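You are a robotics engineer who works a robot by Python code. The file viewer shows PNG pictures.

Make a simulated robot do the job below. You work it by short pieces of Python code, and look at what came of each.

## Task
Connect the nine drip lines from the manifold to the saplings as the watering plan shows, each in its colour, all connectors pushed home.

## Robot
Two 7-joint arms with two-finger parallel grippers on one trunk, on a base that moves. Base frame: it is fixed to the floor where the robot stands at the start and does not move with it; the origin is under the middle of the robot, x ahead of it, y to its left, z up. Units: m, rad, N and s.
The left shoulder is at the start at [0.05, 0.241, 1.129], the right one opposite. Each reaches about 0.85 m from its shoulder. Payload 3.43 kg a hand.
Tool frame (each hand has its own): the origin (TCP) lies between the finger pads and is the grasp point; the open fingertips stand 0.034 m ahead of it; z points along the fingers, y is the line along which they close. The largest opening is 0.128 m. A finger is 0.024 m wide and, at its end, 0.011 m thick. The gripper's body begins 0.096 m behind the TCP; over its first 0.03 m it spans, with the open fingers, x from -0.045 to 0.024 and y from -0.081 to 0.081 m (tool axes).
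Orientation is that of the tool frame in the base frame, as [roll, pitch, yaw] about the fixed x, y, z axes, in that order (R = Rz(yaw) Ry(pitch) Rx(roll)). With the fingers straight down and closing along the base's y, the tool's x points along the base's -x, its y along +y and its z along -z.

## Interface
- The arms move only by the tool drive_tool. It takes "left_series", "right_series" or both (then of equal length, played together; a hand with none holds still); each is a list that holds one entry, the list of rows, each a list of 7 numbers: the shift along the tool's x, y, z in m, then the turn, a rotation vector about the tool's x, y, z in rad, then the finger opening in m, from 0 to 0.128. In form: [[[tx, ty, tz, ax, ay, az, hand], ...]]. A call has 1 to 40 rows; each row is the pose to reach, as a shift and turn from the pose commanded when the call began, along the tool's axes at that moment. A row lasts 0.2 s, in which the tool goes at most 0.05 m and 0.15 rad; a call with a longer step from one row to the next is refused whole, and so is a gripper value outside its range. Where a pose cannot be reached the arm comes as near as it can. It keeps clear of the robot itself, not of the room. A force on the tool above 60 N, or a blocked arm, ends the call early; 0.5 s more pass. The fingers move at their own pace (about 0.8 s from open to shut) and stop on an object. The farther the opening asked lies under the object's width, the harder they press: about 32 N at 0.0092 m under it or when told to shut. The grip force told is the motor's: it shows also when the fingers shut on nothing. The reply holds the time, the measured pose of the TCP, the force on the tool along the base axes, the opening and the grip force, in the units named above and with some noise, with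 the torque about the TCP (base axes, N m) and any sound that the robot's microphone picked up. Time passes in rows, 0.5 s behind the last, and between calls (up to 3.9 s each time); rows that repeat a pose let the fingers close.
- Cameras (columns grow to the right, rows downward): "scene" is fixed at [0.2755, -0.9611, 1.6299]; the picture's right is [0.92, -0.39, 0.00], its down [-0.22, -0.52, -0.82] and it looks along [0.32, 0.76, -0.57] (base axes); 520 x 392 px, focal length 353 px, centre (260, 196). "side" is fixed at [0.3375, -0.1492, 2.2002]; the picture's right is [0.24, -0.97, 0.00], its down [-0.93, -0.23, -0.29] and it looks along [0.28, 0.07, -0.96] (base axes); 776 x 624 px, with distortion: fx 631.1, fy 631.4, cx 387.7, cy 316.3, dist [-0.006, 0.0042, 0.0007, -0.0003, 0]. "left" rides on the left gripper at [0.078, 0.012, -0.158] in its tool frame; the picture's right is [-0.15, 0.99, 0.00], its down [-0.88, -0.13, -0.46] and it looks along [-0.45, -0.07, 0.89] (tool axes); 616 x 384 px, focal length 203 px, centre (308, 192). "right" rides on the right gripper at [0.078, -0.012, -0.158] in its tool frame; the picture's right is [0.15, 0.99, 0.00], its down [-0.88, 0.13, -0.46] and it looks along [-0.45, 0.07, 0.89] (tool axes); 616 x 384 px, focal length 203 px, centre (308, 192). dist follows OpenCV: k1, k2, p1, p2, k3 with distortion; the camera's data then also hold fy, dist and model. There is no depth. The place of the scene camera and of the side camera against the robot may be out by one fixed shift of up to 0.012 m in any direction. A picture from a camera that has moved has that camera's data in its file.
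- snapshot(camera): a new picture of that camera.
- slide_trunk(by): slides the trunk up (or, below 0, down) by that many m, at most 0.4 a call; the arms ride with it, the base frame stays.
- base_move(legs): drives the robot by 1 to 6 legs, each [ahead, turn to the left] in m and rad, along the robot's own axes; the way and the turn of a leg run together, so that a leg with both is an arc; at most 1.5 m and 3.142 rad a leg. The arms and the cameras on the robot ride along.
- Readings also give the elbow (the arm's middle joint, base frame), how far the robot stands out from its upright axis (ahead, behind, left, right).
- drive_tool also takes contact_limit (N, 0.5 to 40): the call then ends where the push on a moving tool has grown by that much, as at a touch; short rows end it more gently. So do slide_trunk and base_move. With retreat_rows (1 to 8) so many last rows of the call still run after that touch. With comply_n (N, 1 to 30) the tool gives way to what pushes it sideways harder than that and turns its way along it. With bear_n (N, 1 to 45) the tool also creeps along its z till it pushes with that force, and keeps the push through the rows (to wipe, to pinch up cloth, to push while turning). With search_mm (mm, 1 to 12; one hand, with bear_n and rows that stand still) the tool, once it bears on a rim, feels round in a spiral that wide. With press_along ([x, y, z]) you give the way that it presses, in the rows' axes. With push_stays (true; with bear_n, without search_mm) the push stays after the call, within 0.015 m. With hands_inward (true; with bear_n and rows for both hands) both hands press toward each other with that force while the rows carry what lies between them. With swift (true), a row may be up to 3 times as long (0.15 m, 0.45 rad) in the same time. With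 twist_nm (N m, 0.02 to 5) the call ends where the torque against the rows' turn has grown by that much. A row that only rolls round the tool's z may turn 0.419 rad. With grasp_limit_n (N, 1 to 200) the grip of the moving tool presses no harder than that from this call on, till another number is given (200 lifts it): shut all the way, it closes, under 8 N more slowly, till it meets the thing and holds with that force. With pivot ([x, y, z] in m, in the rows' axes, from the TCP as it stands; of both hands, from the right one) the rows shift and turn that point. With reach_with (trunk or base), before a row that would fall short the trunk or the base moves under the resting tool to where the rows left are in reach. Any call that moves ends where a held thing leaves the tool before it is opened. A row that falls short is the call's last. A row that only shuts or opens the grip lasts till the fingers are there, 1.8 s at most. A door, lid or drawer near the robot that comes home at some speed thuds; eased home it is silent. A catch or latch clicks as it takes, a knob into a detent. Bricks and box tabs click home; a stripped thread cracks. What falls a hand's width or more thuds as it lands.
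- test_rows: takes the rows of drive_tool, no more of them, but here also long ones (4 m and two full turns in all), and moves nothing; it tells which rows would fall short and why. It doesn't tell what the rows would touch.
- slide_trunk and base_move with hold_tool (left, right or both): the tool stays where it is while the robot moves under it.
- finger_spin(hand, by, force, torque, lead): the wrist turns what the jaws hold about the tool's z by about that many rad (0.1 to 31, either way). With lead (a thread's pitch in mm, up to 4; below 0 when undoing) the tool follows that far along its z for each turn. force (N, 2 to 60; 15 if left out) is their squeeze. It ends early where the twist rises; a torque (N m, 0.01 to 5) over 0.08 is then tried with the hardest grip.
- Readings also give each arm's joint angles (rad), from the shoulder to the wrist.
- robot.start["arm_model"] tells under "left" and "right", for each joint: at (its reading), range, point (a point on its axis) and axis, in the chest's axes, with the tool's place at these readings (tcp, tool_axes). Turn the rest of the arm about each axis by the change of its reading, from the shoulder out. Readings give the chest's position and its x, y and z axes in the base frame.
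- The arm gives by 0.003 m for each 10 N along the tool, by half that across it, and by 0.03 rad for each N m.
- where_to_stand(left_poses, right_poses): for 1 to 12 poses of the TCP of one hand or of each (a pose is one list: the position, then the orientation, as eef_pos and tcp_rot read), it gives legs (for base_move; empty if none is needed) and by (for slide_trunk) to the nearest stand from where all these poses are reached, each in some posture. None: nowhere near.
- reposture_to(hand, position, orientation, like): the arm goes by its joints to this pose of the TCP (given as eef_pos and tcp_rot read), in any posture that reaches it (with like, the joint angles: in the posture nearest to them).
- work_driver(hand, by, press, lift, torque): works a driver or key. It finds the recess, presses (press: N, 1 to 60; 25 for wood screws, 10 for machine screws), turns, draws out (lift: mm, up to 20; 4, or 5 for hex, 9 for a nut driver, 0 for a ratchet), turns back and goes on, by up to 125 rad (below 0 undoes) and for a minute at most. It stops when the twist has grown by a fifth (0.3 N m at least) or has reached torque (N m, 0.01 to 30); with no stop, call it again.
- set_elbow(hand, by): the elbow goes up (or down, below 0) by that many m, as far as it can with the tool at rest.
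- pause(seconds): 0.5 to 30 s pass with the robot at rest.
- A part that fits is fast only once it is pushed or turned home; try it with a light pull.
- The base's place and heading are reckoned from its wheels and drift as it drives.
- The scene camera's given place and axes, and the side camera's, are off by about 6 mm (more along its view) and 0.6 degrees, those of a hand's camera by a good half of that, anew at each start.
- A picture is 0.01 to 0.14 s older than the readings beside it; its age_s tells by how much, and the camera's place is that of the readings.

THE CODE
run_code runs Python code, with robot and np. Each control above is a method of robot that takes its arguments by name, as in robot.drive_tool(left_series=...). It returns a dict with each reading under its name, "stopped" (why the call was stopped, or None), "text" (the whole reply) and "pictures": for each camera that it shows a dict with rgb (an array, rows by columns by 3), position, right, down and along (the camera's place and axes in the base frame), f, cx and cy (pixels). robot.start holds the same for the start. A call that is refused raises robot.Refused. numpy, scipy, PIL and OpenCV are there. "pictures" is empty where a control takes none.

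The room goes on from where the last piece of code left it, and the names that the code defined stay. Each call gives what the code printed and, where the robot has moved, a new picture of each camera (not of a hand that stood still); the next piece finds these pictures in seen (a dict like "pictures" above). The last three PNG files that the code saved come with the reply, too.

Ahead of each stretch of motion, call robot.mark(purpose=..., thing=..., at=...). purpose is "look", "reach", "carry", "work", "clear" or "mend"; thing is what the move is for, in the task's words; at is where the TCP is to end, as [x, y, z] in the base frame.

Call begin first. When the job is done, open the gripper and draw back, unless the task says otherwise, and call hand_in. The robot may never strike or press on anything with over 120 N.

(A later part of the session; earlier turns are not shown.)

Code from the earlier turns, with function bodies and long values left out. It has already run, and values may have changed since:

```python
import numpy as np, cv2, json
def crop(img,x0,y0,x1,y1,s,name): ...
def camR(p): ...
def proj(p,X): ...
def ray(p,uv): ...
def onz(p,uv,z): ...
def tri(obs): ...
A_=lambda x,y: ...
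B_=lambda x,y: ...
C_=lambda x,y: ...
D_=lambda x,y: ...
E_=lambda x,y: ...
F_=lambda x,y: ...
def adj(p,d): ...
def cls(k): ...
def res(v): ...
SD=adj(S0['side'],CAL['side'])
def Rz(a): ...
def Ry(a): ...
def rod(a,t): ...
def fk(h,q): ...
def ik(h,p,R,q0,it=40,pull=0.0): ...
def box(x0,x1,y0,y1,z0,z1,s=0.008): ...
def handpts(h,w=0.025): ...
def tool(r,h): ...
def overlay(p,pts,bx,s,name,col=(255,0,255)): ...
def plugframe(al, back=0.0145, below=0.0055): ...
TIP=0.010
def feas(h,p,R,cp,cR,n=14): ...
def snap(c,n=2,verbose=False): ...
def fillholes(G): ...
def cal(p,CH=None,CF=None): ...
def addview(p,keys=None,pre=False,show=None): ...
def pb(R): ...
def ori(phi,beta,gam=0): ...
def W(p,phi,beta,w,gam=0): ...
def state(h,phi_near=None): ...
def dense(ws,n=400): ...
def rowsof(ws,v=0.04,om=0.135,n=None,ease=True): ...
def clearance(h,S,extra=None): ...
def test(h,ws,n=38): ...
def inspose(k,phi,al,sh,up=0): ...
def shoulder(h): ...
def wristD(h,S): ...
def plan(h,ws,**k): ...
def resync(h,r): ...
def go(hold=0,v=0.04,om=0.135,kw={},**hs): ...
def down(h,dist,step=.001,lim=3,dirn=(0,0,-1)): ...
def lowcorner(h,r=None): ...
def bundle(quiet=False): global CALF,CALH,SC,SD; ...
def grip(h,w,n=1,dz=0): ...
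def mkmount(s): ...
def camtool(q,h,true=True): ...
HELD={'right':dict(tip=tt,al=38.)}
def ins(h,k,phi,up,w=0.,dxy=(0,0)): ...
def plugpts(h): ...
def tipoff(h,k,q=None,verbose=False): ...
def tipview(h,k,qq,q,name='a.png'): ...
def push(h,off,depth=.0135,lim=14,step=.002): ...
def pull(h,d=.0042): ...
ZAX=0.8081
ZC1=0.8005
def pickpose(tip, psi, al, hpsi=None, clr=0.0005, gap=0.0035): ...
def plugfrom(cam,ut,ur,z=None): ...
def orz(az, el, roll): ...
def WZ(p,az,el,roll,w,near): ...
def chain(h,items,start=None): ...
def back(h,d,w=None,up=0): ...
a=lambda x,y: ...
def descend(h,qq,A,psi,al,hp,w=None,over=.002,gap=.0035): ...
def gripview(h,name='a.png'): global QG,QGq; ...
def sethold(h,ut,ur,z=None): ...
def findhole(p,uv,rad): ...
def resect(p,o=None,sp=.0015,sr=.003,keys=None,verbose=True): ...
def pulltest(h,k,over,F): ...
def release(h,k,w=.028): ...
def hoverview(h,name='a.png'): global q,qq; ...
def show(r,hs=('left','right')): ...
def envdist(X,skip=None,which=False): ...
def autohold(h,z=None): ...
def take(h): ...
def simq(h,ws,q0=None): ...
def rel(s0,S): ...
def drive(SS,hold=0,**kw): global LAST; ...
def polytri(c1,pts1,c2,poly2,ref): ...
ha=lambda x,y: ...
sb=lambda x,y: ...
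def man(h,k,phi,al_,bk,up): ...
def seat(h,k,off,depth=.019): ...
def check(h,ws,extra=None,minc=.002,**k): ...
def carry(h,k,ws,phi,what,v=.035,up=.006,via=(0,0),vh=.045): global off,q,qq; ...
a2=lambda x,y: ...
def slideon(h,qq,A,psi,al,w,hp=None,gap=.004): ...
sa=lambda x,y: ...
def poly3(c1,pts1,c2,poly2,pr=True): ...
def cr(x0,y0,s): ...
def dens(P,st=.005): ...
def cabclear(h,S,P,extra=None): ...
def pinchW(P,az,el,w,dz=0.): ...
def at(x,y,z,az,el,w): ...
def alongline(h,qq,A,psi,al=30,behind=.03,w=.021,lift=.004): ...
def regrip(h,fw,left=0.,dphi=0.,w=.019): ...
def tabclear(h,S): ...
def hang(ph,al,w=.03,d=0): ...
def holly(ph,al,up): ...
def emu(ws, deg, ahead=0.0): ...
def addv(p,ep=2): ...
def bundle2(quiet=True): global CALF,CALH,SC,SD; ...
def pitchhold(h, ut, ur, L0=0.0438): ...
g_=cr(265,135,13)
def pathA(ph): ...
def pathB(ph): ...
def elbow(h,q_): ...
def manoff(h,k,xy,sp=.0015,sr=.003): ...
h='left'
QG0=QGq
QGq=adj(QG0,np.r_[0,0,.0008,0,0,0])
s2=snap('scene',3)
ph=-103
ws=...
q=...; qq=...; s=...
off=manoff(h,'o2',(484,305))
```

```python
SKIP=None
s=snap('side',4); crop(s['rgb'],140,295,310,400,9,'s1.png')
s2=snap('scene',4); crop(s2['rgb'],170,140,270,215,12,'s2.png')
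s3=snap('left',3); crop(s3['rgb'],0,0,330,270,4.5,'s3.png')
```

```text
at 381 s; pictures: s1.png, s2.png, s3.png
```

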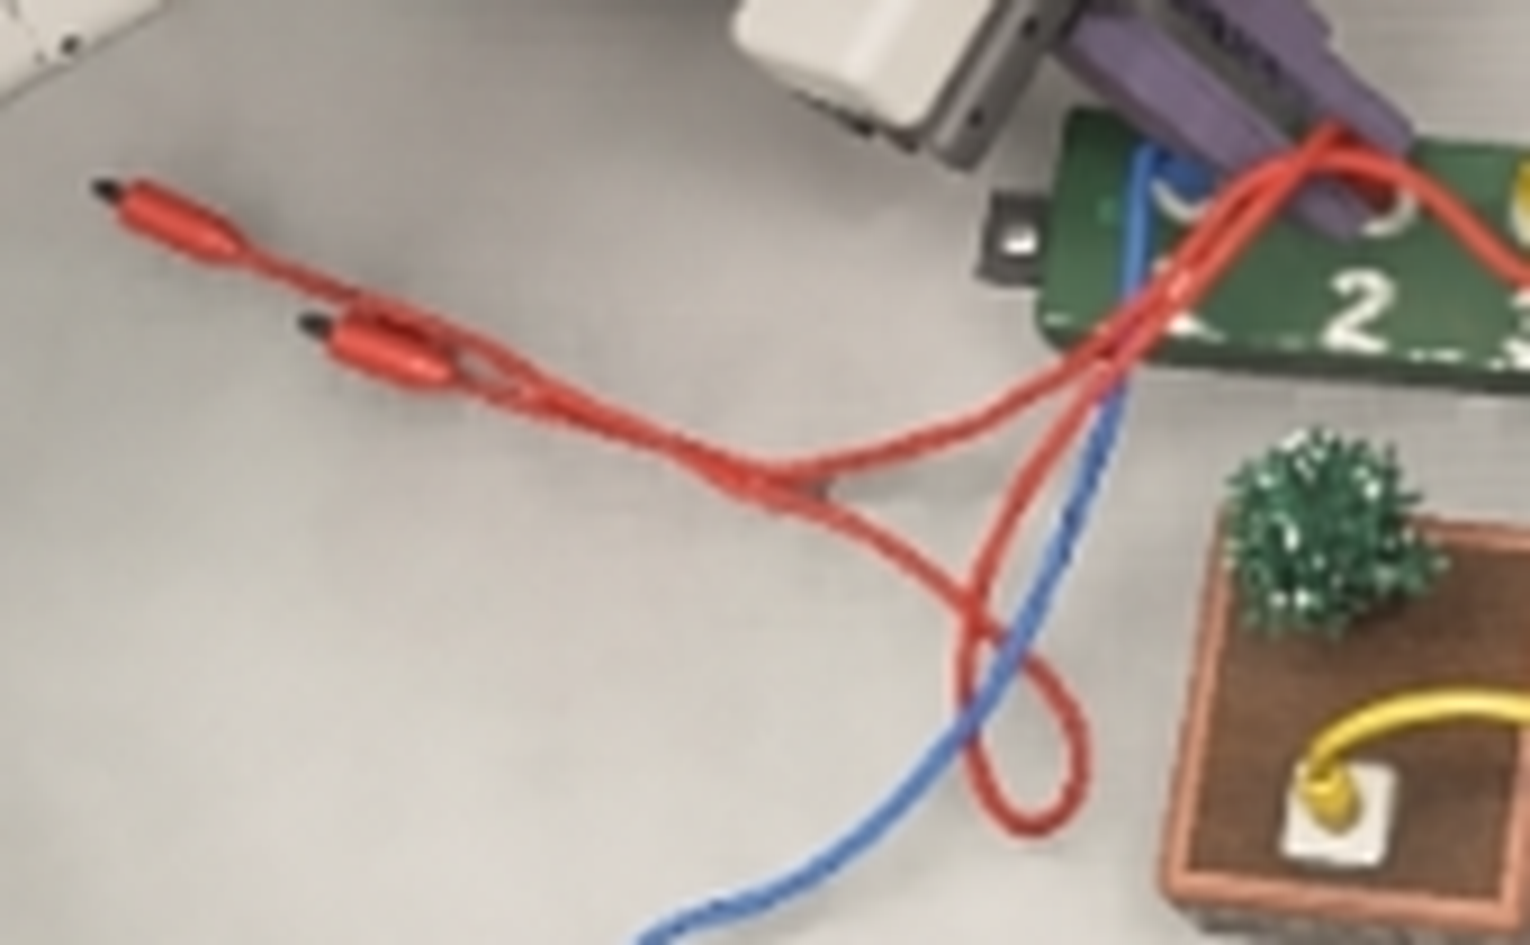

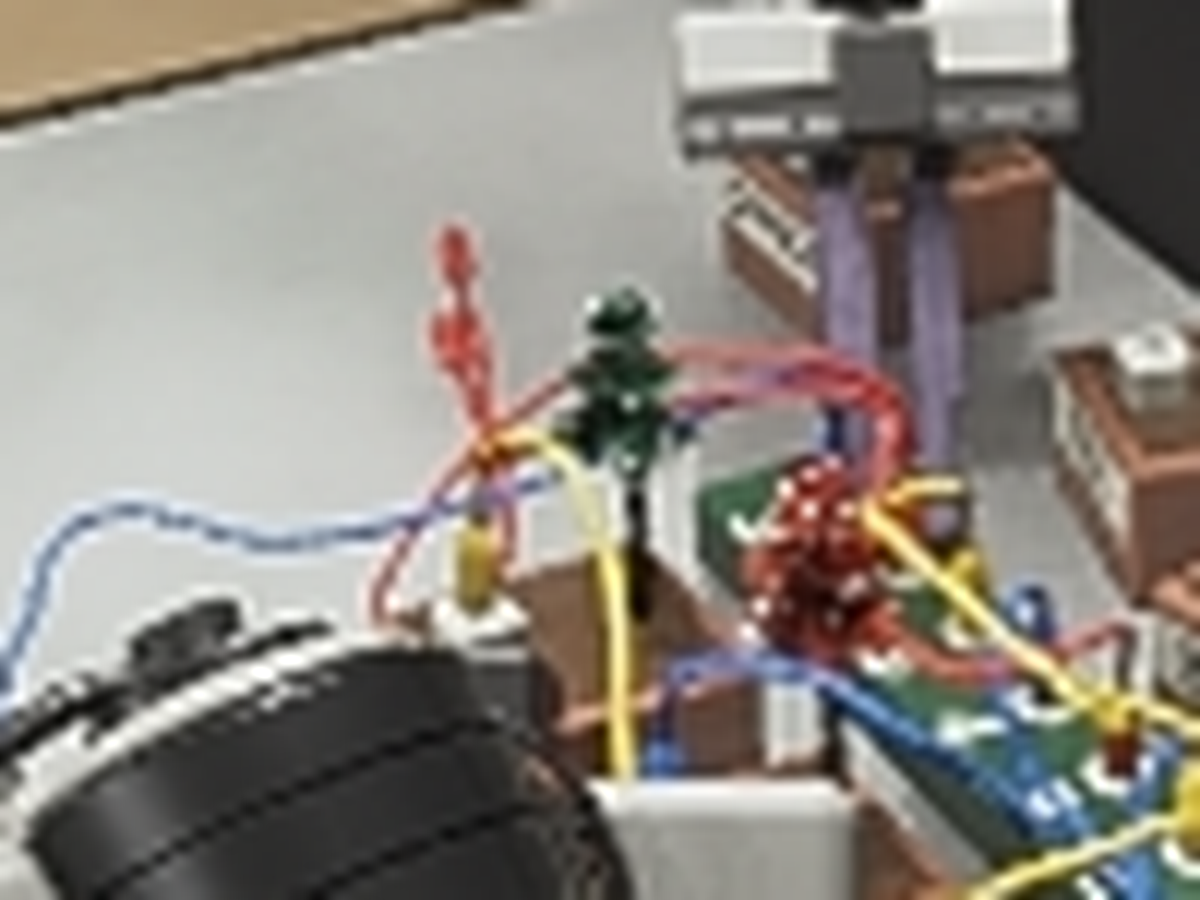

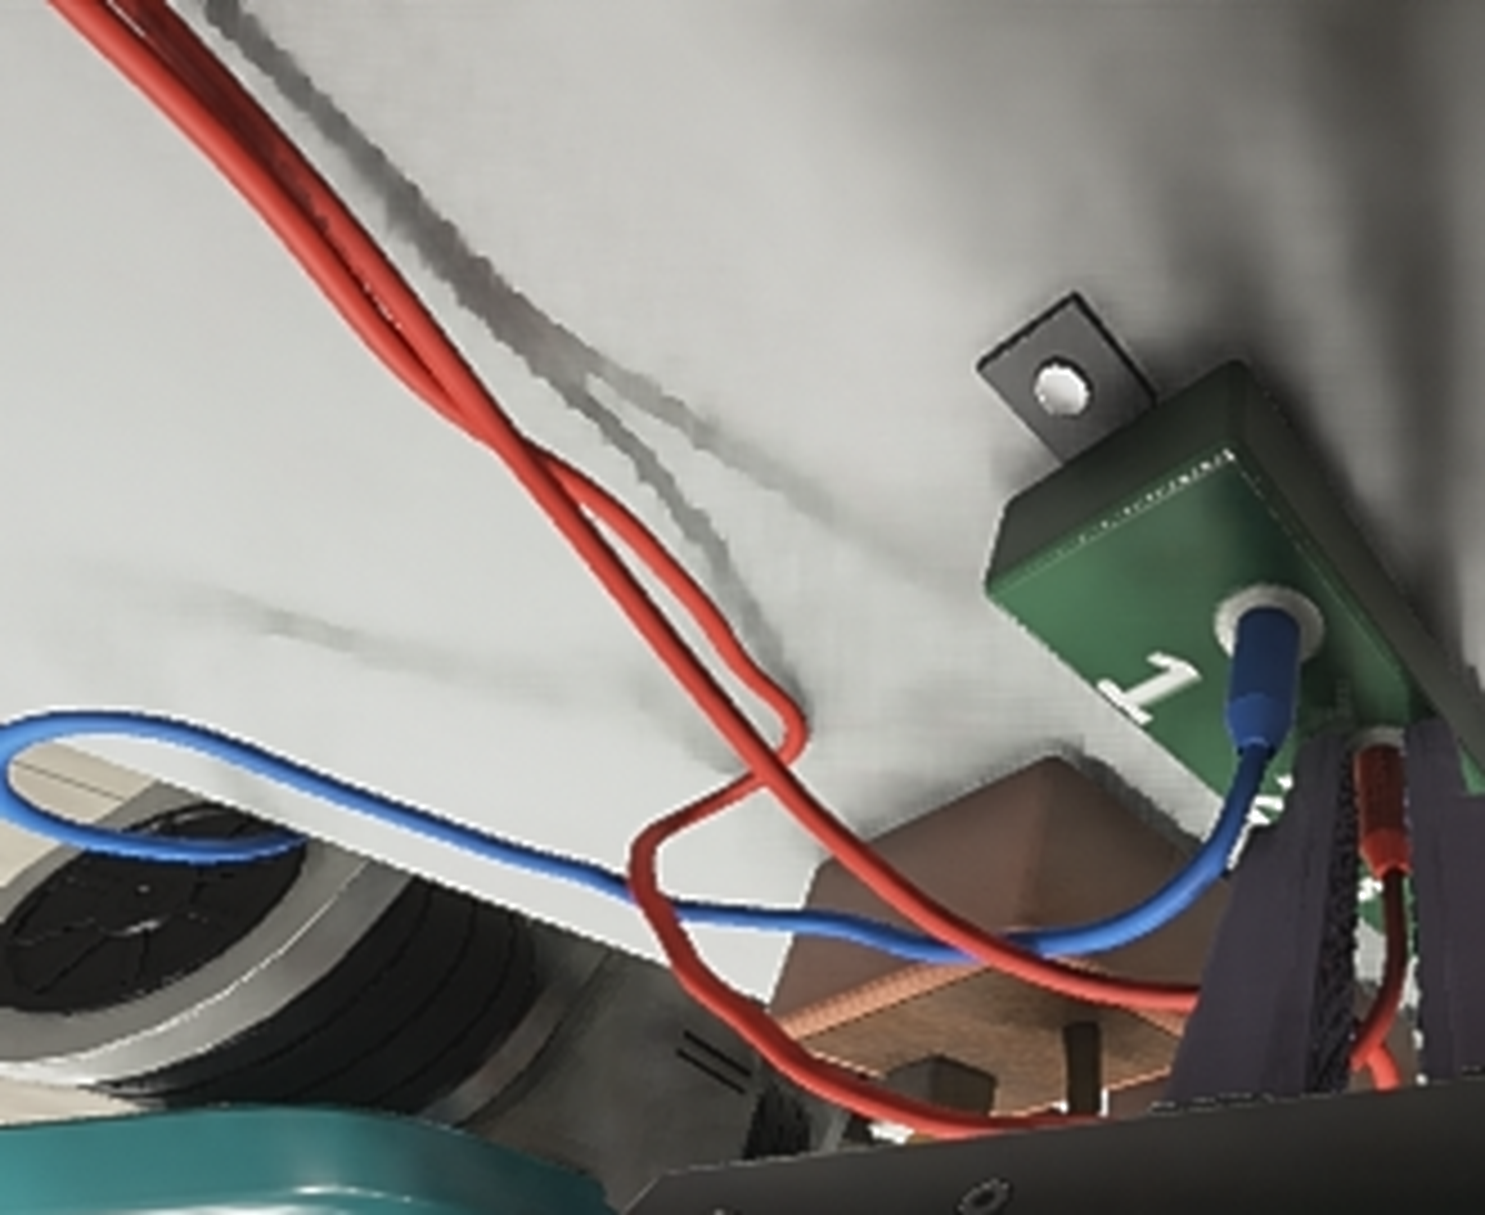

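```python
c=cr(140,295,9)
A,psi=plugfrom(SD,c(298,319),c(460,378)); A2,psi2=plugfrom(SD,c(92,184),c(245,248))
SKIP='quince'
for al in(28,35,42):
    sh,dd=plugframe(al,0.024*np.sin(np.radians(al))+.004,ZAX-ZC1); HELD['left']=dict(tip=sh+dd*TIP,al=al)
    print(al,[(ph,)+clearance(h,[ins(h,'quince',ph,-.011,w=.028)])[:2] for ph in range(-130,70,10)])
SKIP='elm'
for al in(28,35):
    sh,dd=plugframe(al,0.024*np.sin(np.radians(al))+.004,ZAX-ZC1); HELD['left']=dict(tip=sh+dd*TIP,al=al)
    print(al,[(ph,)+clearance(h,[ins(h,'elm',ph,-.011,w=.028)])[:2] for ph in range(-130,70,10)])
SKIP=None
```

```text
plug [0.5974 0.4309 0.8076] 83.6 len 0.0461
plug [0.6189 0.4944 0.8076] 80.9 len 0.0452
28 [(-130, -0.0509, 'wall'), (-120, -0.0291, 'wall'), (-110, -0.0123, 'c_quince'), (-100, -0.0086, 'c_quince'), (-90, -0.0063, 'c_quince'), (-80, -0.0044, 'c_quince'), (-70, -0.0006, 'c_quince'), (-60, 0.0043, 'c_quince'), (-50, 0.0066, 's_quince'), (-40, 0.0068, 's_quince'), (-30, 0.0068, 's_quince'), (-20, 0.0064, 's_quince'), (-10, 0.0054, 's_quince'), (0, 0.004, 's_quince'), (10, 0.0032, 's_quince'), (20, 0.0042, 's_quince'), (30, 0.0056, 's_quince'), (40, 0.0066, 's_quince'), (50, 0.0068, 's_quince'), (60, 0.0068, 's_quince')]
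35 [(-130, -0.064, 'wall'), (-120, -0.0421, 'wall'), (-110, -0.0152, 'wall'), (-100, -0.0086, 'c_quince'), (-90, -0.0063, 'c_quince'), (-80, -0.0029, 'c_quince'), (-70, 0.0019, 'c_quince'), (-60, 0.0042, 'c_quince'), (-50, 0.0054, 's_quince'), (-40, 0.0061, 's_quince'), (-30, 0.006, 's_quince'), (-20, 0.0053, 's_quince'), (-10, 0.0042, 's_quince'), (0, 0.0032, 's_quince'), (10, 0.0031, 's_quince'), (20, 0.0033, 's_quince'), (30, 0.0044, 's_quince'), (40, 0.0054, 's_quince'), (50, 0.0061, 's_quince'), (60, 0.006, 's_quince')]
42 [(-130, -0.0832, 'wall'), (-120, -0.0581, 'wall'), (-110, -0.0275, 'wall'), (-100, -0.0085, 'c_quince'), (-90, -0.0057, 'c_quince'), (-80, -0.0011, 'c_quince'), (-70, 0.0028, 'c_quince'), (-60, 0.0034, 's_quince'), (-50, 0.0042, 's_quince'), (-40, 0.0049, 's_quince'), (-30, 0.0048, 's_quince'), (-20, 0.0041, 's_quince'), (-10, 0.0033, 's_quince'), (0, 0.003, 's_quince'), (10, 0.0031, 's_quince'), (20, 0.003, 's_quince'), (30, 0.0034, 's_quince'), (40, 0.0042, 's_quince'), (50, 0.0049, 's_quince'), (60, 0.0048, 's_quince')]
28 [(-130, -0.0342, 'wall'), (-120, -0.0236, 'c_elm'), (-110, -0.0176, 'c_elm'), (-100, -0.0128, 'c_elm'), (-90, -0.0094, 'c_elm'), (-80, -0.0074, 'c_elm'), (-70, -0.0051, 'c_elm'), (-60, -0.0011, 'c_elm'), (-50, 0.004, 'c_elm'), (-40, 0.0067, 's_elm'), (-30, 0.0069, 's_elm'), (-20, 0.0068, 's_elm'), (-10, 0.0063, 's_elm'), (0, 0.0052, 's_elm'), (10, 0.0038, 's_elm'), (20, 0.0024, 'c_maple'), (30, 0.0044, 's_elm'), (40, 0.0057, 's_elm'), (50, 0.0067, 's_elm'), (60, 0.0069, 's_elm')]
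35 [(-130, -0.0473, 'wall'), (-120, -0.0254, 'wall'), (-110, -0.0177, 'c_elm'), (-100, -0.0128, 'c_elm'), (-90, -0.0094, 'c_elm'), (-80, -0.0071, 'c_elm'), (-70, -0.0034, 'c_elm'), (-60, 0.0016, 'c_elm'), (-50, 0.0046, 's_elm'), (-40, 0.0055, 's_elm'), (-30, 0.0061, 's_elm'), (-20, 0.0001, 'c_holly'), (-10, 0.001, 'c_holly'), (0, 0.0041, 's_elm'), (10, -0.0054, 'c_maple'), (20, -0.0143, 'c_maple'), (30, -0.007, 'c_maple'), (40, 0.0046, 's_elm'), (50, 0.0055, 's_elm'), (60, 0.0061, 's_elm')]
at 381 s; pictures: none, as the robot has not moved
```

```python
SKIP=None
for al in(30,34,38):
    for hp in(85,75,65):
        p,R,sh,dd=pickpose(A,hp,al,hp); x=W(p,hp-180,al-90,.024)
        ws=chain(h,[back(h,.05,.028),W([.68,.27,.99],-105,10,.026),W(p+[0,-.0,.12],hp-180,-35,.024),x+[0,0,.03,0,0,0,0],x])
        SKIP='o2'; print(al,hp,np.round(p,3),'clear at pick',clearance(h,[x]),end=' | '); check(h,ws); Q=simq(h,ws); print('   ',np.round(Q[-1],2),np.round(elbow(h,Q[-1,:7])[0],3))
SKIP=None
```

```text
30 85 [0.593 0.382 0.828] clear at pick (-0.0163, 'c_holly', 0) | left rows 17 wristD [0.294, 0.449] clear (-0.0163, 'c_holly', 15) | every row is in reach
    [ 1.27  1.01 -2.13  1.91 -2.26  1.93  3.    0.  ] [0.539 0.404 1.142]
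30 75 [0.585 0.384 0.828] clear at pick (-0.0049, 'c_holly', 0) | left rows 17 wristD [0.265, 0.449] clear (-0.0049, 'c_holly', 15) | every row is in reach
    [ 1.22  1.06 -2.15  2.04 -2.45  1.95  2.96  0.  ] [0.528 0.417 1.139]
30 65 [0.577 0.387 0.828] clear at pick (0.0235, 'plug_holly', 0) | left rows 17 wristD [0.235, 0.449] clear (0.0005, 'plug_o1', 0) | every row is in reach
    [ 1.18  1.12 -2.2   2.15 -2.66  1.95  2.9   0.  ] [0.514 0.432 1.138]
34 85 [0.593 0.383 0.83 ] clear at pick (-0.0169, 'c_holly', 0) | left rows 17 wristD [0.295, 0.449] clear (-0.0169, 'c_holly', 15) | every row is in reach
    [ 1.21  1.09 -2.01  1.96 -2.3   1.92  2.94  0.  ] [0.524 0.423 1.142]
34 75 [0.585 0.384 0.83 ] clear at pick (-0.0047, 'c_holly', 0) | left rows 16 wristD [0.264, 0.449] clear (-0.0047, 'c_holly', 14) | every row is in reach
    [ 1.09  1.15 -1.95  2.08 -2.51  1.94  2.85  0.  ] [0.505 0.44  1.134]
34 65 [0.577 0.387 0.83 ] clear at pick (0.0356, 'plug_holly', 0) | left rows 16 wristD [0.237, 0.449] clear (0.0008, 'plug_o1', 0) | every row is in reach
    [ 0.77  1.24 -1.69  2.19 -2.8   1.95  2.69  0.  ] [0.469 0.464 1.12 ]
38 85 [0.593 0.383 0.831] clear at pick (-0.0085, 'c_holly', 0) | left rows 16 wristD [0.294, 0.449] clear (-0.0085, 'c_holly', 14) | every row is in reach
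    [ 1.05  1.17 -1.79  2.   -2.36  1.92  2.85  0.  ] [0.501 0.443 1.134]
38 75 [0.585 0.385 0.831] clear at pick (-0.0023, 'c_holly', 0) | left rows 16 wristD [0.265, 0.449] clear (-0.0023, 'c_holly', 14) | every row is in reach
    [ 0.78  1.23 -1.56  2.12 -2.6   1.95  2.71  0.  ] [0.473 0.462 1.12 ]
38 65 [0.577 0.388 0.831] clear at pick (0.0455, 'c_holly', 0) | left rows 16 wristD [0.237, 0.449] clear (0.0005, 'plug_o1', 0) | every row is in reach
    [ 0.7   1.3  -1.57  2.22 -2.77  1.89  2.64  0.  ] [0.457 0.476 1.128]
at 381 s; pictures: scene, side
```

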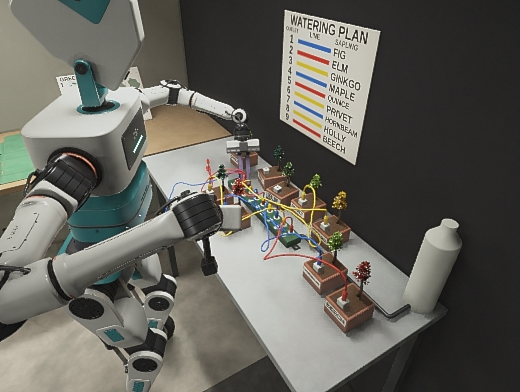

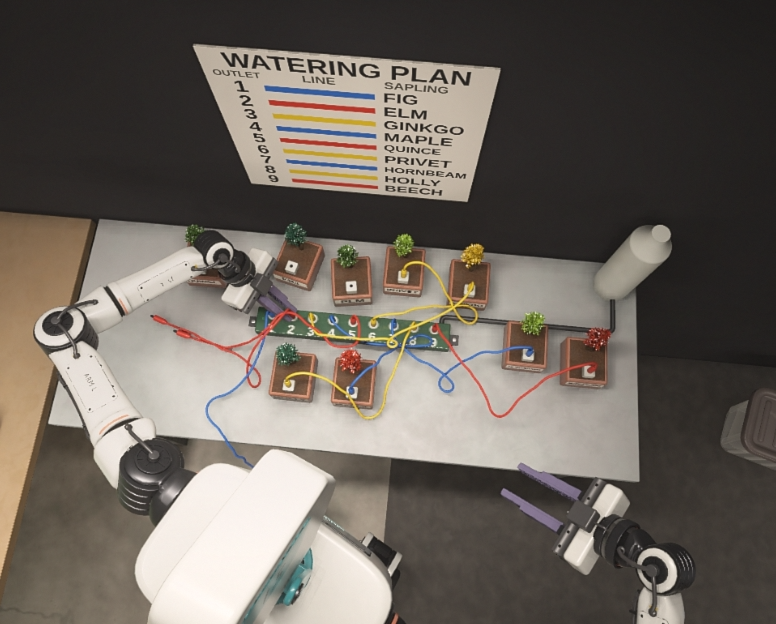

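```python
SKIP=None
for al in(42,46,50):
    for hp in(84,78,72):
        p,R,sh,dd=pickpose(A,hp,al,hp); x=W(p,hp-180,al-90,.024); HELD['left']=dict(tip=sh+dd*TIP,al=al)
        ws=chain(h,[back(h,.05,.028),W([.68,.27,.99],-105,10,.026),W(p+[0,-.0,.12],hp-180,-30,.024),x+[0,0,.03,0,0,0,0],x])
        SKIP='o2'; print(al,hp,np.round(p,3),'clear at pick',clearance(h,[x]),end=' | '); check(h,ws); Q=simq(h,ws); print('   ',np.round(Q[-1],2),np.round(elbow(h,Q[-1,:7])[0],3))
    SKIP='quince'
    ws2=chain(h,list(ws)+[x+[0,0,.04,0,10,0,0],W([.64,.43,.96],-80,5,0),ins(h,'quince',-55,.04),ins(h,'quince',-55,-.011)])
    Q=simq(h,ws2); print('  quince',np.round(Q[-1],2),np.round(elbow(h,Q[-1,:7])[0],3),clearance(h,ws2[-1:]),'max q7',Q[:,6].max().round(2))
SKIP=None
```

```text
42 84 [0.593 0.384 0.833] clear at pick (0.0099, 'c_holly', 0) | left rows 16 wristD [0.293, 0.449] clear (0.0006, 'plug_o1', 0) | every row is in reach
    [ 0.82  1.23 -1.49  2.04 -2.43  1.92  2.74  0.  ] [0.477 0.461 1.125]
42 78 [0.588 0.385 0.833] clear at pick (0.0079, 'c_holly', 0) | left rows 15 wristD [0.276, 0.449] clear (0.0007, 'plug_o1', 0) | every row is in reach
    [ 0.78  1.27 -1.5   2.11 -2.52  1.89  2.7   0.  ] [0.469 0.468 1.128]
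42 72 [0.583 0.386 0.833] clear at pick (0.0212, 'c_holly', 0) | left rows 15 wristD [0.259, 0.449] clear (0.0007, 'plug_o1', 0) | every row is in reach
    [ 0.74  1.31 -1.51  2.18 -2.61  1.86  2.66  0.  ] [0.46  0.475 1.133]
  quince [ 1.19  1.77 -1.66  1.46 -0.61  0.83  1.7   0.  ] [0.364 0.525 1.22 ] (0.0025, 's_quince', 0) max q7 2.64
46 84 [0.593 0.385 0.834] clear at pick (0.0306, 'c_holly', 0) | left rows 15 wristD [0.293, 0.449] clear (0.0005, 'plug_o1', 0) | every row is in reach
    [ 0.82  1.29 -1.46  2.07 -2.39  1.85  2.72  0.  ] [0.469 0.47  1.136]
46 78 [0.588 0.386 0.834] clear at pick (0.0287, 'c_holly', 0) | left rows 15 wristD [0.276, 0.449] clear (0.0005, 'plug_o1', 0) | every row is in reach
    [ 0.79  1.32 -1.47  2.14 -2.48  1.82  2.68  0.  ] [0.461 0.477 1.141]
46 72 [0.583 0.387 0.834] clear at pick (0.0353, 'c_holly', 0) | left rows 15 wristD [0.26, 0.449] clear (0.0005, 'plug_o1', 0) | every row is in reach
    [ 0.75  1.36 -1.49  2.2  -2.56  1.78  2.63  0.  ] [0.452 0.483 1.146]
  quince [ 1.23  1.77 -1.74  1.43 -0.47  0.83  1.57  0.  ] [0.362 0.525 1.218] (0.0025, 's_quince', 0) max q7 2.61
50 84 [0.593 0.387 0.835] clear at pick (0.0502, 'c_holly', 0) | left rows 15 wristD [0.293, 0.449] clear (0.0005, 'plug_o1', 0) | every row is in reach
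    [ 0.83  1.34 -1.45  2.09 -2.35  1.77  2.69  0.  ] [0.46  0.479 1.148]
50 78 [0.588 0.387 0.835] clear at pick (0.0477, 'c_holly', 0) | left rows 15 wristD [0.277, 0.449] clear (0.0004, 'plug_o1', 0) | every row is in reach
    [ 0.8   1.38 -1.46  2.16 -2.43  1.74  2.65  0.  ] [0.452 0.485 1.153]
50 72 [0.584 0.388 0.835] clear at pick (0.0516, 'c_holly', 0) | left rows 15 wristD [0.261, 0.449] clear (0.0004, 'plug_o1', 0) | every row is in reach
    [ 0.77  1.42 -1.48  2.21 -2.51  1.7   2.6   0.  ] [0.444 0.491 1.16 ]
  quince [ 1.27  1.77 -1.82  1.4  -0.33  0.84  1.44  0.  ] [0.362 0.525 1.214] (0.0025, 's_quince', 0) max q7 2.58
at 381 s; pictures: scene, side
```

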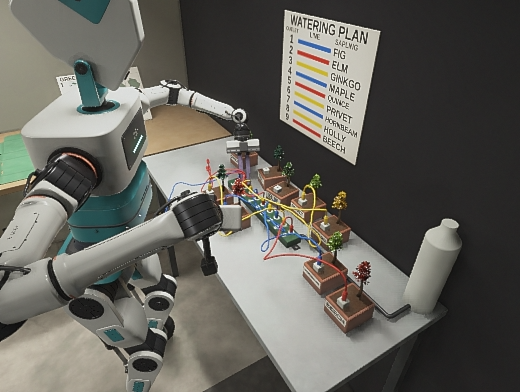

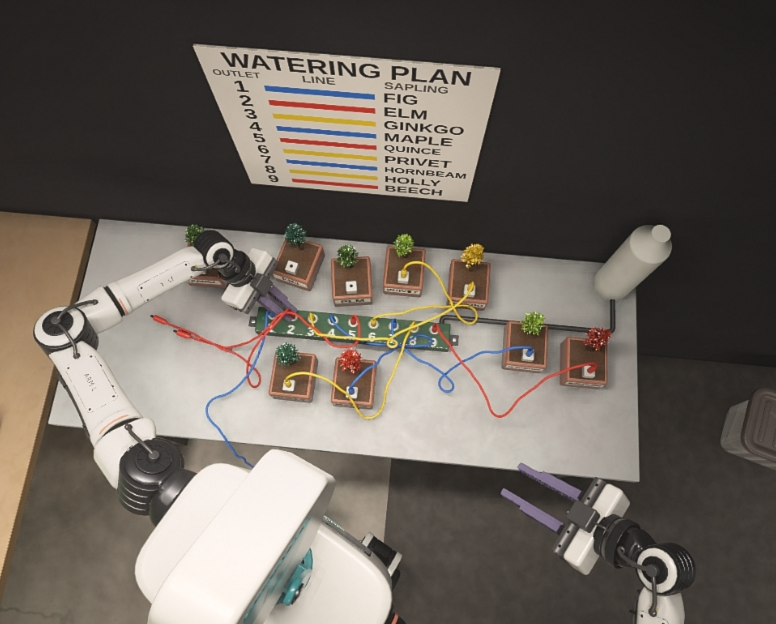

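```python
al=46; hp=84
p,R,sh,dd=pickpose(A,hp,al,hp); x=W(p,hp-180,al-90,.022)
SKIP='o2'
release(h,'o2',w=.021)
ws=chain(h,[back(h,.04,.021,up=.008),W([.70,.245,.975],-102,15,.022),W(p+[.02,-.015,.125],hp-180,-22,.022),x+[0,0,.04,0,0,0,0]])
if check(h,ws):
    robot.mark(purpose='reach',thing='free connector of red line from outlet 5',at=p.tolist())
    r=go(left=ws); SKIP=None; hoverview(h)
    s=snap('side',3); crop(s['rgb'],120,270,330,410,7,'s1.png')
```

```text
released 0.0203 [1.4, -1.3, -0.7] None
left rows 14 wristD [0.305, 0.448] clear (0.0036, 'plug_o1', 0) | every row is in reach
t 385.1 left [0.5917 0.3822 0.8783] [-96.1 -44.2  -0.3] F [0.4, -0.6, -0.3] w 0.0214 q [0.84, 1.34, -1.37, 2.16, -2.33, 1.95, 2.68]
holes ['quince']
at 385 s; pictures: scene, left, side, a.png, s1.png
```

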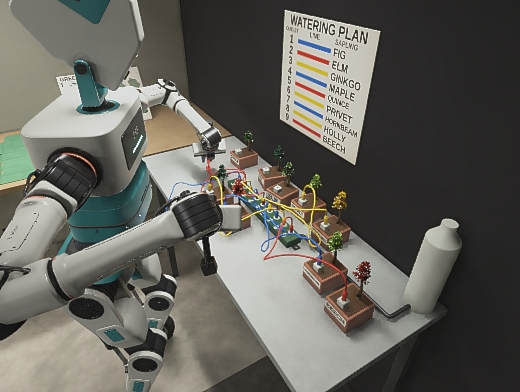

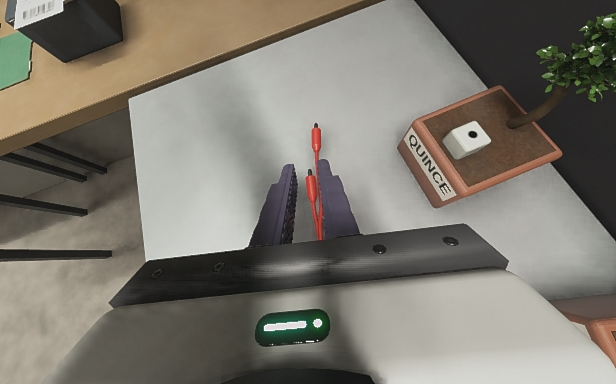

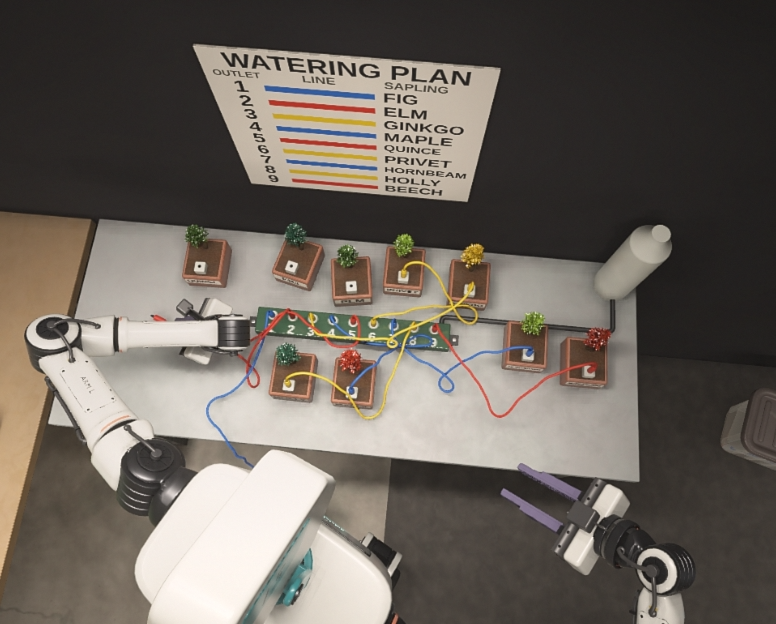

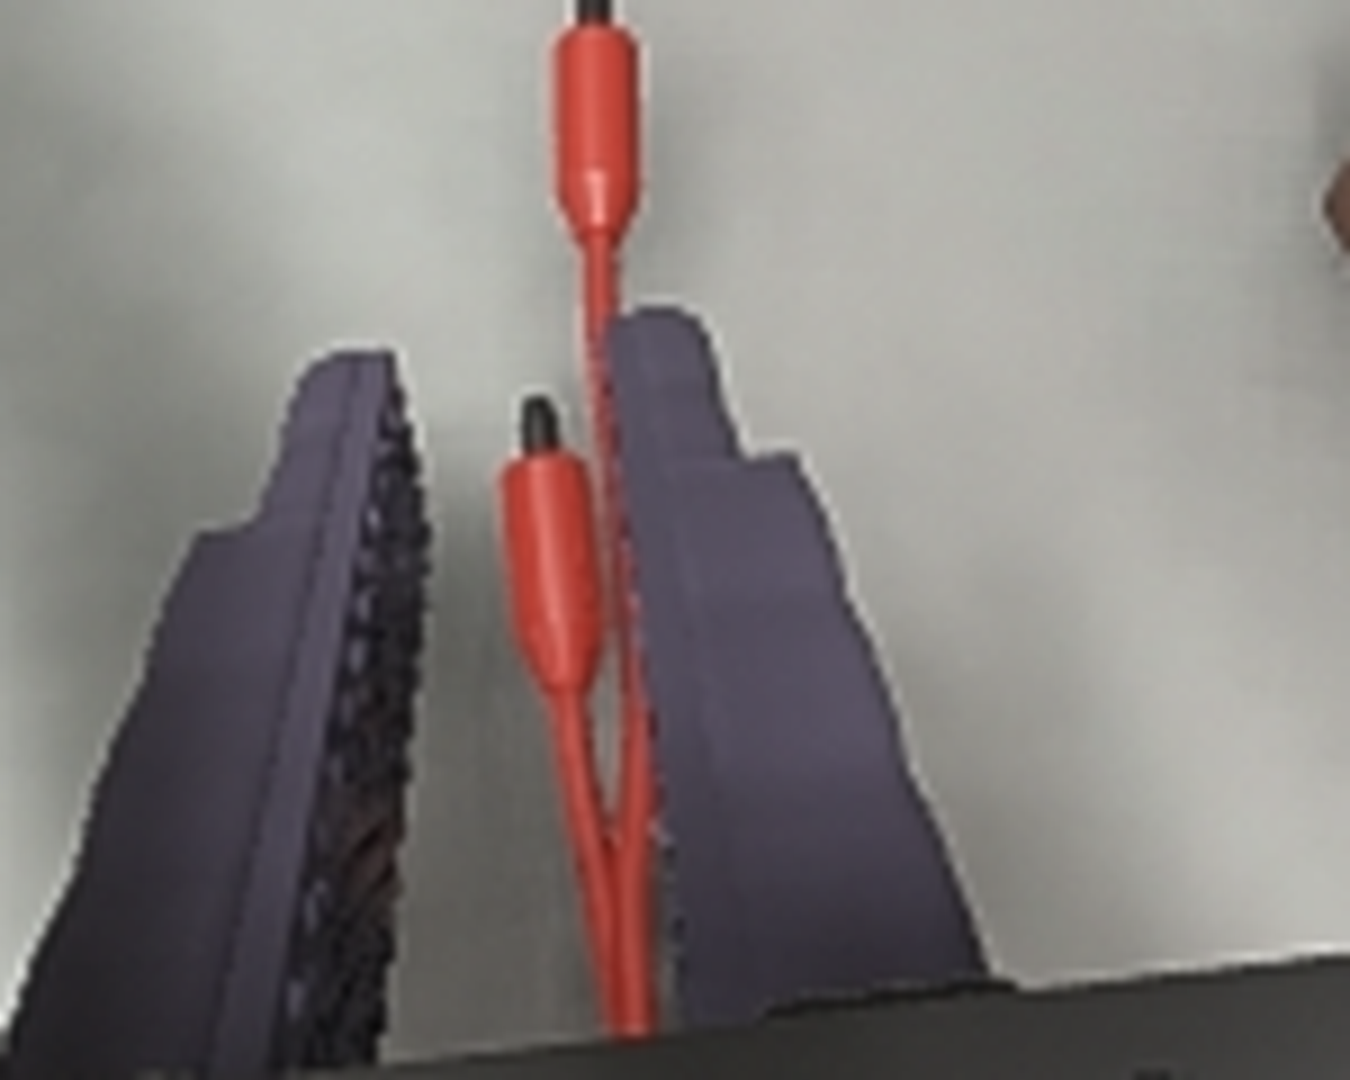

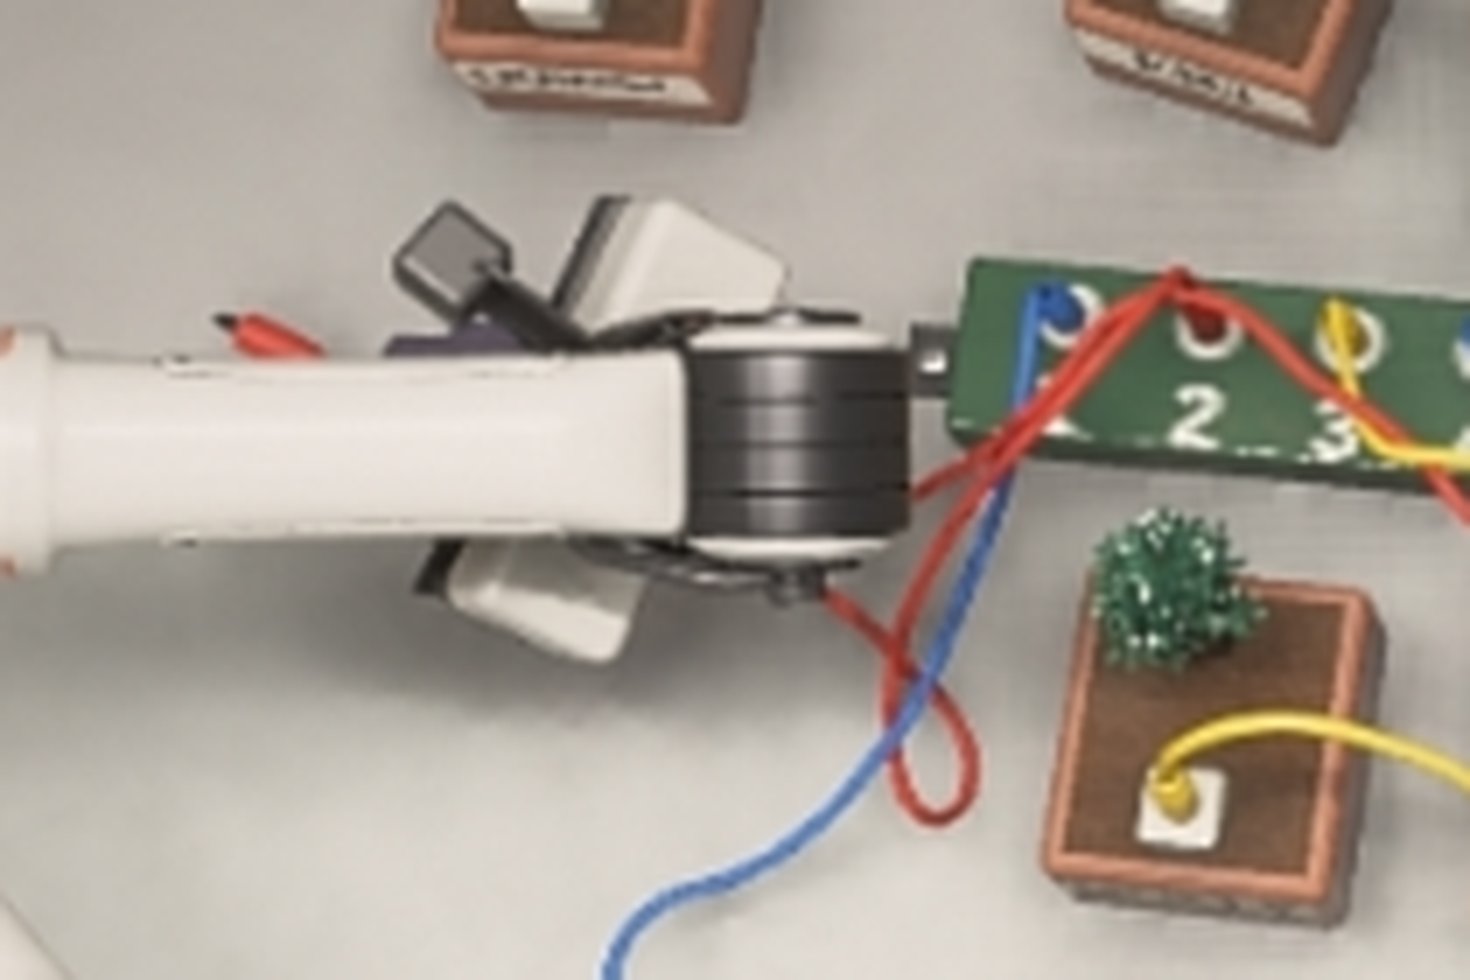

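```python
crop(q['rgb'],270,105,360,245,8,'a2.png')
c=cr(270,105,8)
A2,psi2=plugfrom(qq,a(593,-18),a(600,243)); A,psi=plugfrom(qq,a(537,394),a(565,698))
for al in(28,34,40,46):
    p,R,sh,dd=pickpose(A2,82,al,82); x=W(p,82-180,al-90,.024); HELD['left']=dict(tip=sh+dd*TIP,al=al)
    SKIP=None; print(al,np.round(p,3),'pick clear',clearance(h,[x]))
    SKIP='elm'
    for ph in(-55,-48,-40):
        ws=chain(h,[x+[0,0,.02,0,0,0,0],x,x+[0,0,.04,0,10,0,0],W([.65,.38,.98],-90,-5,0),W([.71,.20,1.05],-65,22,0),ins(h,'elm',ph,.05),ins(h,'elm',ph,-.011)])
        Q=simq(h,ws); print('  elm',ph,np.round(Q[-1],2),np.round(elbow(h,Q[-1,:7])[0],3),clearance(h,[ins(h,'elm',ph,-.011,w=.024)]),'max q7',Q[:,6].max().round(2),end=' '); check(h,ws)
SKIP=None
```

```text
plug [0.6203 0.4941 0.8076] 78.6 len 0.0447
plug [0.5977 0.4304 0.8076] 82.6 len 0.0448
28 [0.613 0.445 0.828] pick clear (0.0307, 'c_holly', 0)
  elm -55 [ 0.53  0.56 -0.25  1.76 -2.31  1.63  2.93  0.  ] [0.491 0.321 0.987] (0.003, 'c_elm', 0) max q7 3.0 left rows 24 wristD [0.331, 0.418] clear (0.0025, 's_elm', 22) | every row is in reach
  elm -48 [ 2.06  0.8  -2.57  1.66 -1.03  0.47  3.    0.04] [0.561 0.355 1.296] (0.0045, 's_elm', 0) max q7 3.0 left rows 24 wristD [0.331, 0.408] clear (0.0025, 's_elm', 22) | every row is in reach
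  elm -40 [ 2.04  0.79 -2.57  1.61 -0.93  0.47  3.    0.06] [0.564 0.352 1.293] (0.0053, 's_elm', 0) max q7 3.0 left rows 24 wristD [0.331, 0.399] clear (0.0025, 's_elm', 22) | left hand would fall short: row 20, 21, 22, 23, 24 (row 20: joint 2, 7 at its end (1 is at the shoulder); short by 0.007 m and 0.017 rad; another posture of the arm reaches the last pose; with reach_with the robot looks for a place from which the rows are in reach)
34 [0.614 0.446 0.83 ] pick clear (0.0419, 'c_holly', 0)
  elm -55 [ 2.05  0.89 -2.57  1.75 -1.19  0.35  3.    0.02] [0.551 0.379 1.286] (0.0033, 's_elm', 0) max q7 3.0 left rows 22 wristD [0.332, 0.406] clear (0.0025, 's_elm', 20) | every row is in reach
  elm -48 [ 0.39  0.39 -0.05  1.88 -2.5   1.64  2.91  0.  ] [0.454 0.289 0.948] (0.004, 's_elm', 0) max q7 3.0 left rows 22 wristD [0.332, 0.396] clear (0.0025, 's_elm', 20) | every row is in reach
  elm -40 [ 2.03  0.88 -2.57  1.68 -1.01  0.34  3.    0.06] [0.555 0.375 1.282] (0.0047, 's_elm', 0) max q7 3.0 left rows 22 wristD [0.332, 0.397] clear (0.0025, 's_elm', 20) | every row is in reach
40 [0.614 0.447 0.832] pick clear (0.0568, 'p_quince', 0)
  elm -55 [ 2.03  0.97 -2.57  1.79 -1.26  0.23  3.    0.02] [0.542 0.398 1.273] (0.0028, 's_elm', 0) max q7 3.0 left rows 22 wristD [0.33, 0.396] clear (0.0025, 's_elm', 20) | every row is in reach
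  elm -48 [ 2.02  0.97 -2.57  1.77 -1.18  0.23  3.    0.04] [0.543 0.397 1.272] (0.0033, 's_elm', 0) max q7 3.0 left rows 22 wristD [0.33, 0.396] clear (0.0025, 's_elm', 20) | every row is in reach
  elm -40 [ 2.    0.96 -2.57  1.74 -1.09  0.21  3.    0.06] [0.545 0.395 1.27 ] (0.0039, 's_elm', 0) max q7 3.0 left rows 22 wristD [0.33, 0.397] clear (0.0025, 's_elm', 20) | every row is in reach
46 [0.614 0.449 0.834] pick clear (0.0581, 'p_quince', 0)
  elm -55 [ 1.99  1.03 -2.57  1.83 -1.33  0.11  3.    0.01] [0.534 0.413 1.26 ] (0.0025, 's_elm', 0) max q7 3.0 left rows 21 wristD [0.328, 0.395] clear (0.0025, 's_elm', 19) | every row is in reach
  elm -48 [ 1.98  1.03 -2.57  1.81 -1.25  0.1   3.    0.04] [0.535 0.413 1.259] (0.0026, 's_elm', 0) max q7 3.0 left rows 21 wristD [0.328, 0.396] clear (0.0025, 's_elm', 19) | every row is in reach
  elm -40 [ 1.96  1.03 -2.57  1.79 -1.16  0.07  3.    0.06] [0.537 0.411 1.256] (0.0029, 's_elm', 0) max q7 3.0 left rows 21 wristD [0.328, 0.397] clear (0.0025, 's_elm', 19) | every row is in reach
at 385 s; pictures: scene, side, a2.png
```

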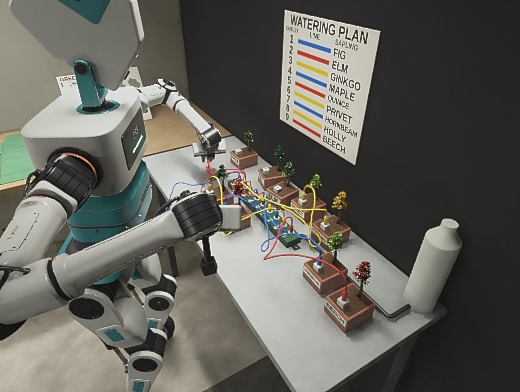

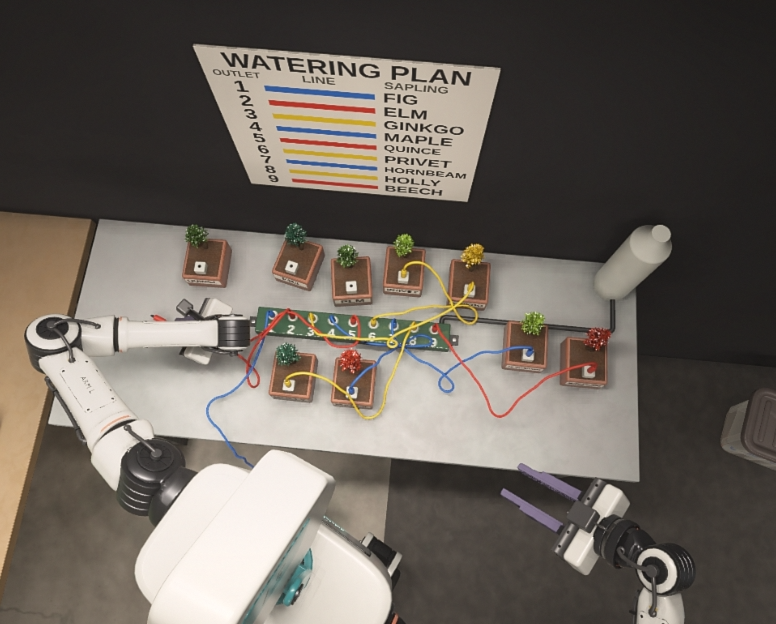

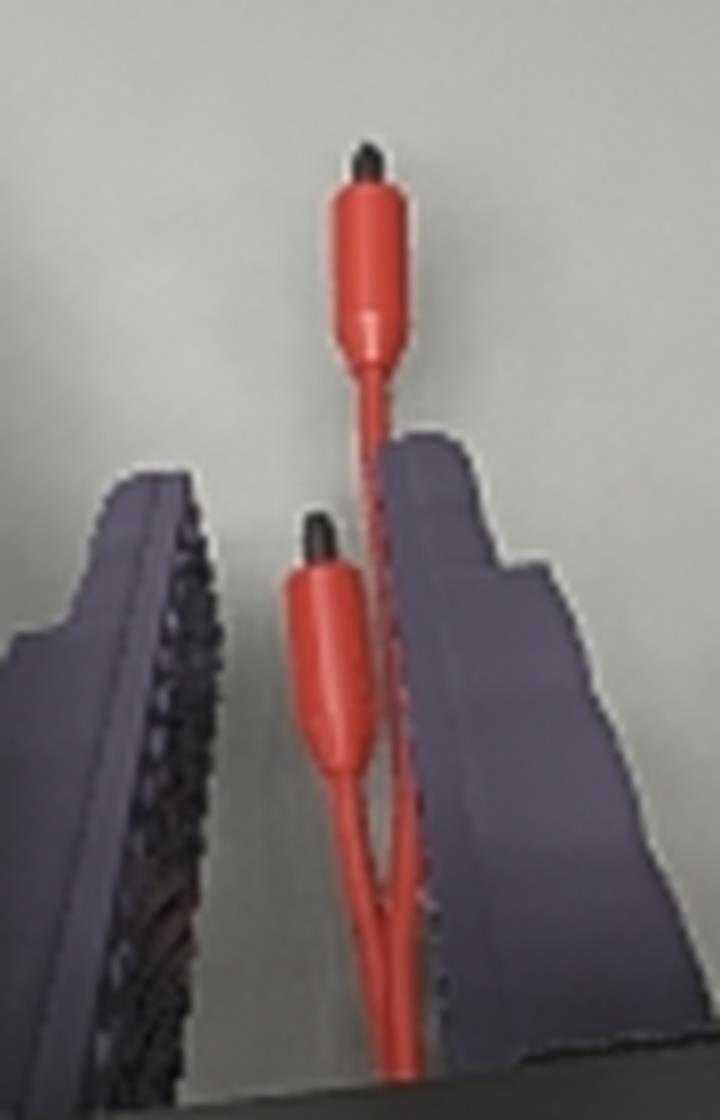

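```python
for al in(28,32):
    p,R,sh,dd=pickpose(A2,79,al,79); x=W(p,79-180,al-90,.024); HELD['left']=dict(tip=sh+dd*TIP,al=al)
    SKIP=None; print(al,np.round(p,3),'pick clear',clearance(h,[x]))
    SKIP='elm'
    for ph in(-35,-25,-12,0):
        ws=chain(h,[x+[0,0,.02,0,0,0,0],x,(p+[.005,-.005,.05],76,42,0,0),([.64,.41,.96],55,52,35,0),([.68,.30,1.03],25,56,90,0),([.72,.16,1.05],ph+12,58,145,0),([.745,.085,1.01],ph,90-al,178,0),ins(h,'elm',ph,.04),ins(h,'elm',ph,-.011)])
        Q=simq(h,ws); print('  elm',ph,np.round(Q[-1],2),np.round(elbow(h,Q[-1,:7])[0],3),clearance(h,[ins(h,'elm',ph,-.011,w=.024)]),'q7',Q[:,6].max().round(2),Q[:,6].min().round(2),'min elbow z',min(elbow(h,k[:7])[0][2] for k in Q).round(3),end=' '); check(h,ws)
SKIP=None
```

```text
28 [0.611 0.446 0.828] pick clear (0.0297, 'c_holly', 0)
  elm -35 [ 1.09  0.98 -1.23  1.87 -2.11  1.19 -2.51  0.  ] [0.539 0.397 1.127] (0.0056, 's_elm', 0) q7 2.66 -2.53 min elbow z 1.121 left rows 46 wristD [0.267, 0.394] clear (0.0025, 's_elm', 44) | every row is in reach
  elm -25 [ 1.13  0.94 -1.27  1.89 -2.2   1.26 -2.27  0.  ] [0.547 0.386 1.127] (0.0059, 's_elm', 0) q7 2.66 -2.29 min elbow z 1.121 left rows 45 wristD [0.267, 0.389] clear (0.0027, 's_elm', 43) | every row is in reach
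  elm -12 [ 1.19  0.87 -1.35  1.89 -2.27  1.37 -1.97  0.  ] [0.56  0.365 1.131] (0.0051, 's_elm', 0) q7 2.66 -2.01 min elbow z 1.122 left rows 43 wristD [0.267, 0.39] clear (0.0025, 's_elm', 41) | every row is in reach
  elm 0 [ 1.26  0.8  -1.43  1.86 -2.29  1.47 -1.72  0.  ] [0.573 0.343 1.138] (0.0037, 's_elm', 0) q7 2.66 -1.76 min elbow z 1.121 left rows 42 wristD [0.266, 0.398] clear (0.0025, 's_elm', 40) | every row is in reach
32 [0.611 0.446 0.829] pick clear (0.0366, 'c_holly', 0)
  elm -35 [ 1.04  1.02 -1.21  1.93 -2.19  1.12 -2.47  0.  ] [0.53  0.408 1.123] (0.0052, 's_elm', 0) q7 2.65 -2.5 min elbow z 1.123 left rows 45 wristD [0.267, 0.381] clear (0.0025, 's_elm', 43) | every row is in reach
  elm -25 [ 1.08  0.97 -1.26  1.95 -2.29  1.22 -2.22  0.  ] [0.539 0.395 1.122] (0.0054, 's_elm', 0) q7 2.65 -2.26 min elbow z 1.122 left rows 44 wristD [0.267, 0.375] clear (0.0025, 's_elm', 42) | every row is in reach
  elm -12 [ 1.15  0.89 -1.35  1.95 -2.37  1.35 -1.92  0.  ] [0.555 0.372 1.126] (0.0047, 's_elm', 0) q7 2.65 -1.97 min elbow z 1.126 left rows 42 wristD [0.267, 0.376] clear (0.0025, 's_elm', 40) | every row is in reach
  elm 0 [ 1.24  0.81 -1.45  1.91 -2.38  1.47 -1.66  0.  ] [0.571 0.345 1.135] (0.0035, 's_elm', 0) q7 2.65 -1.72 min elbow z 1.135 left rows 41 wristD [0.266, 0.386] clear (0.0025, 's_elm', 39) | every row is in reach
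at 385 s; pictures: scene, side
```

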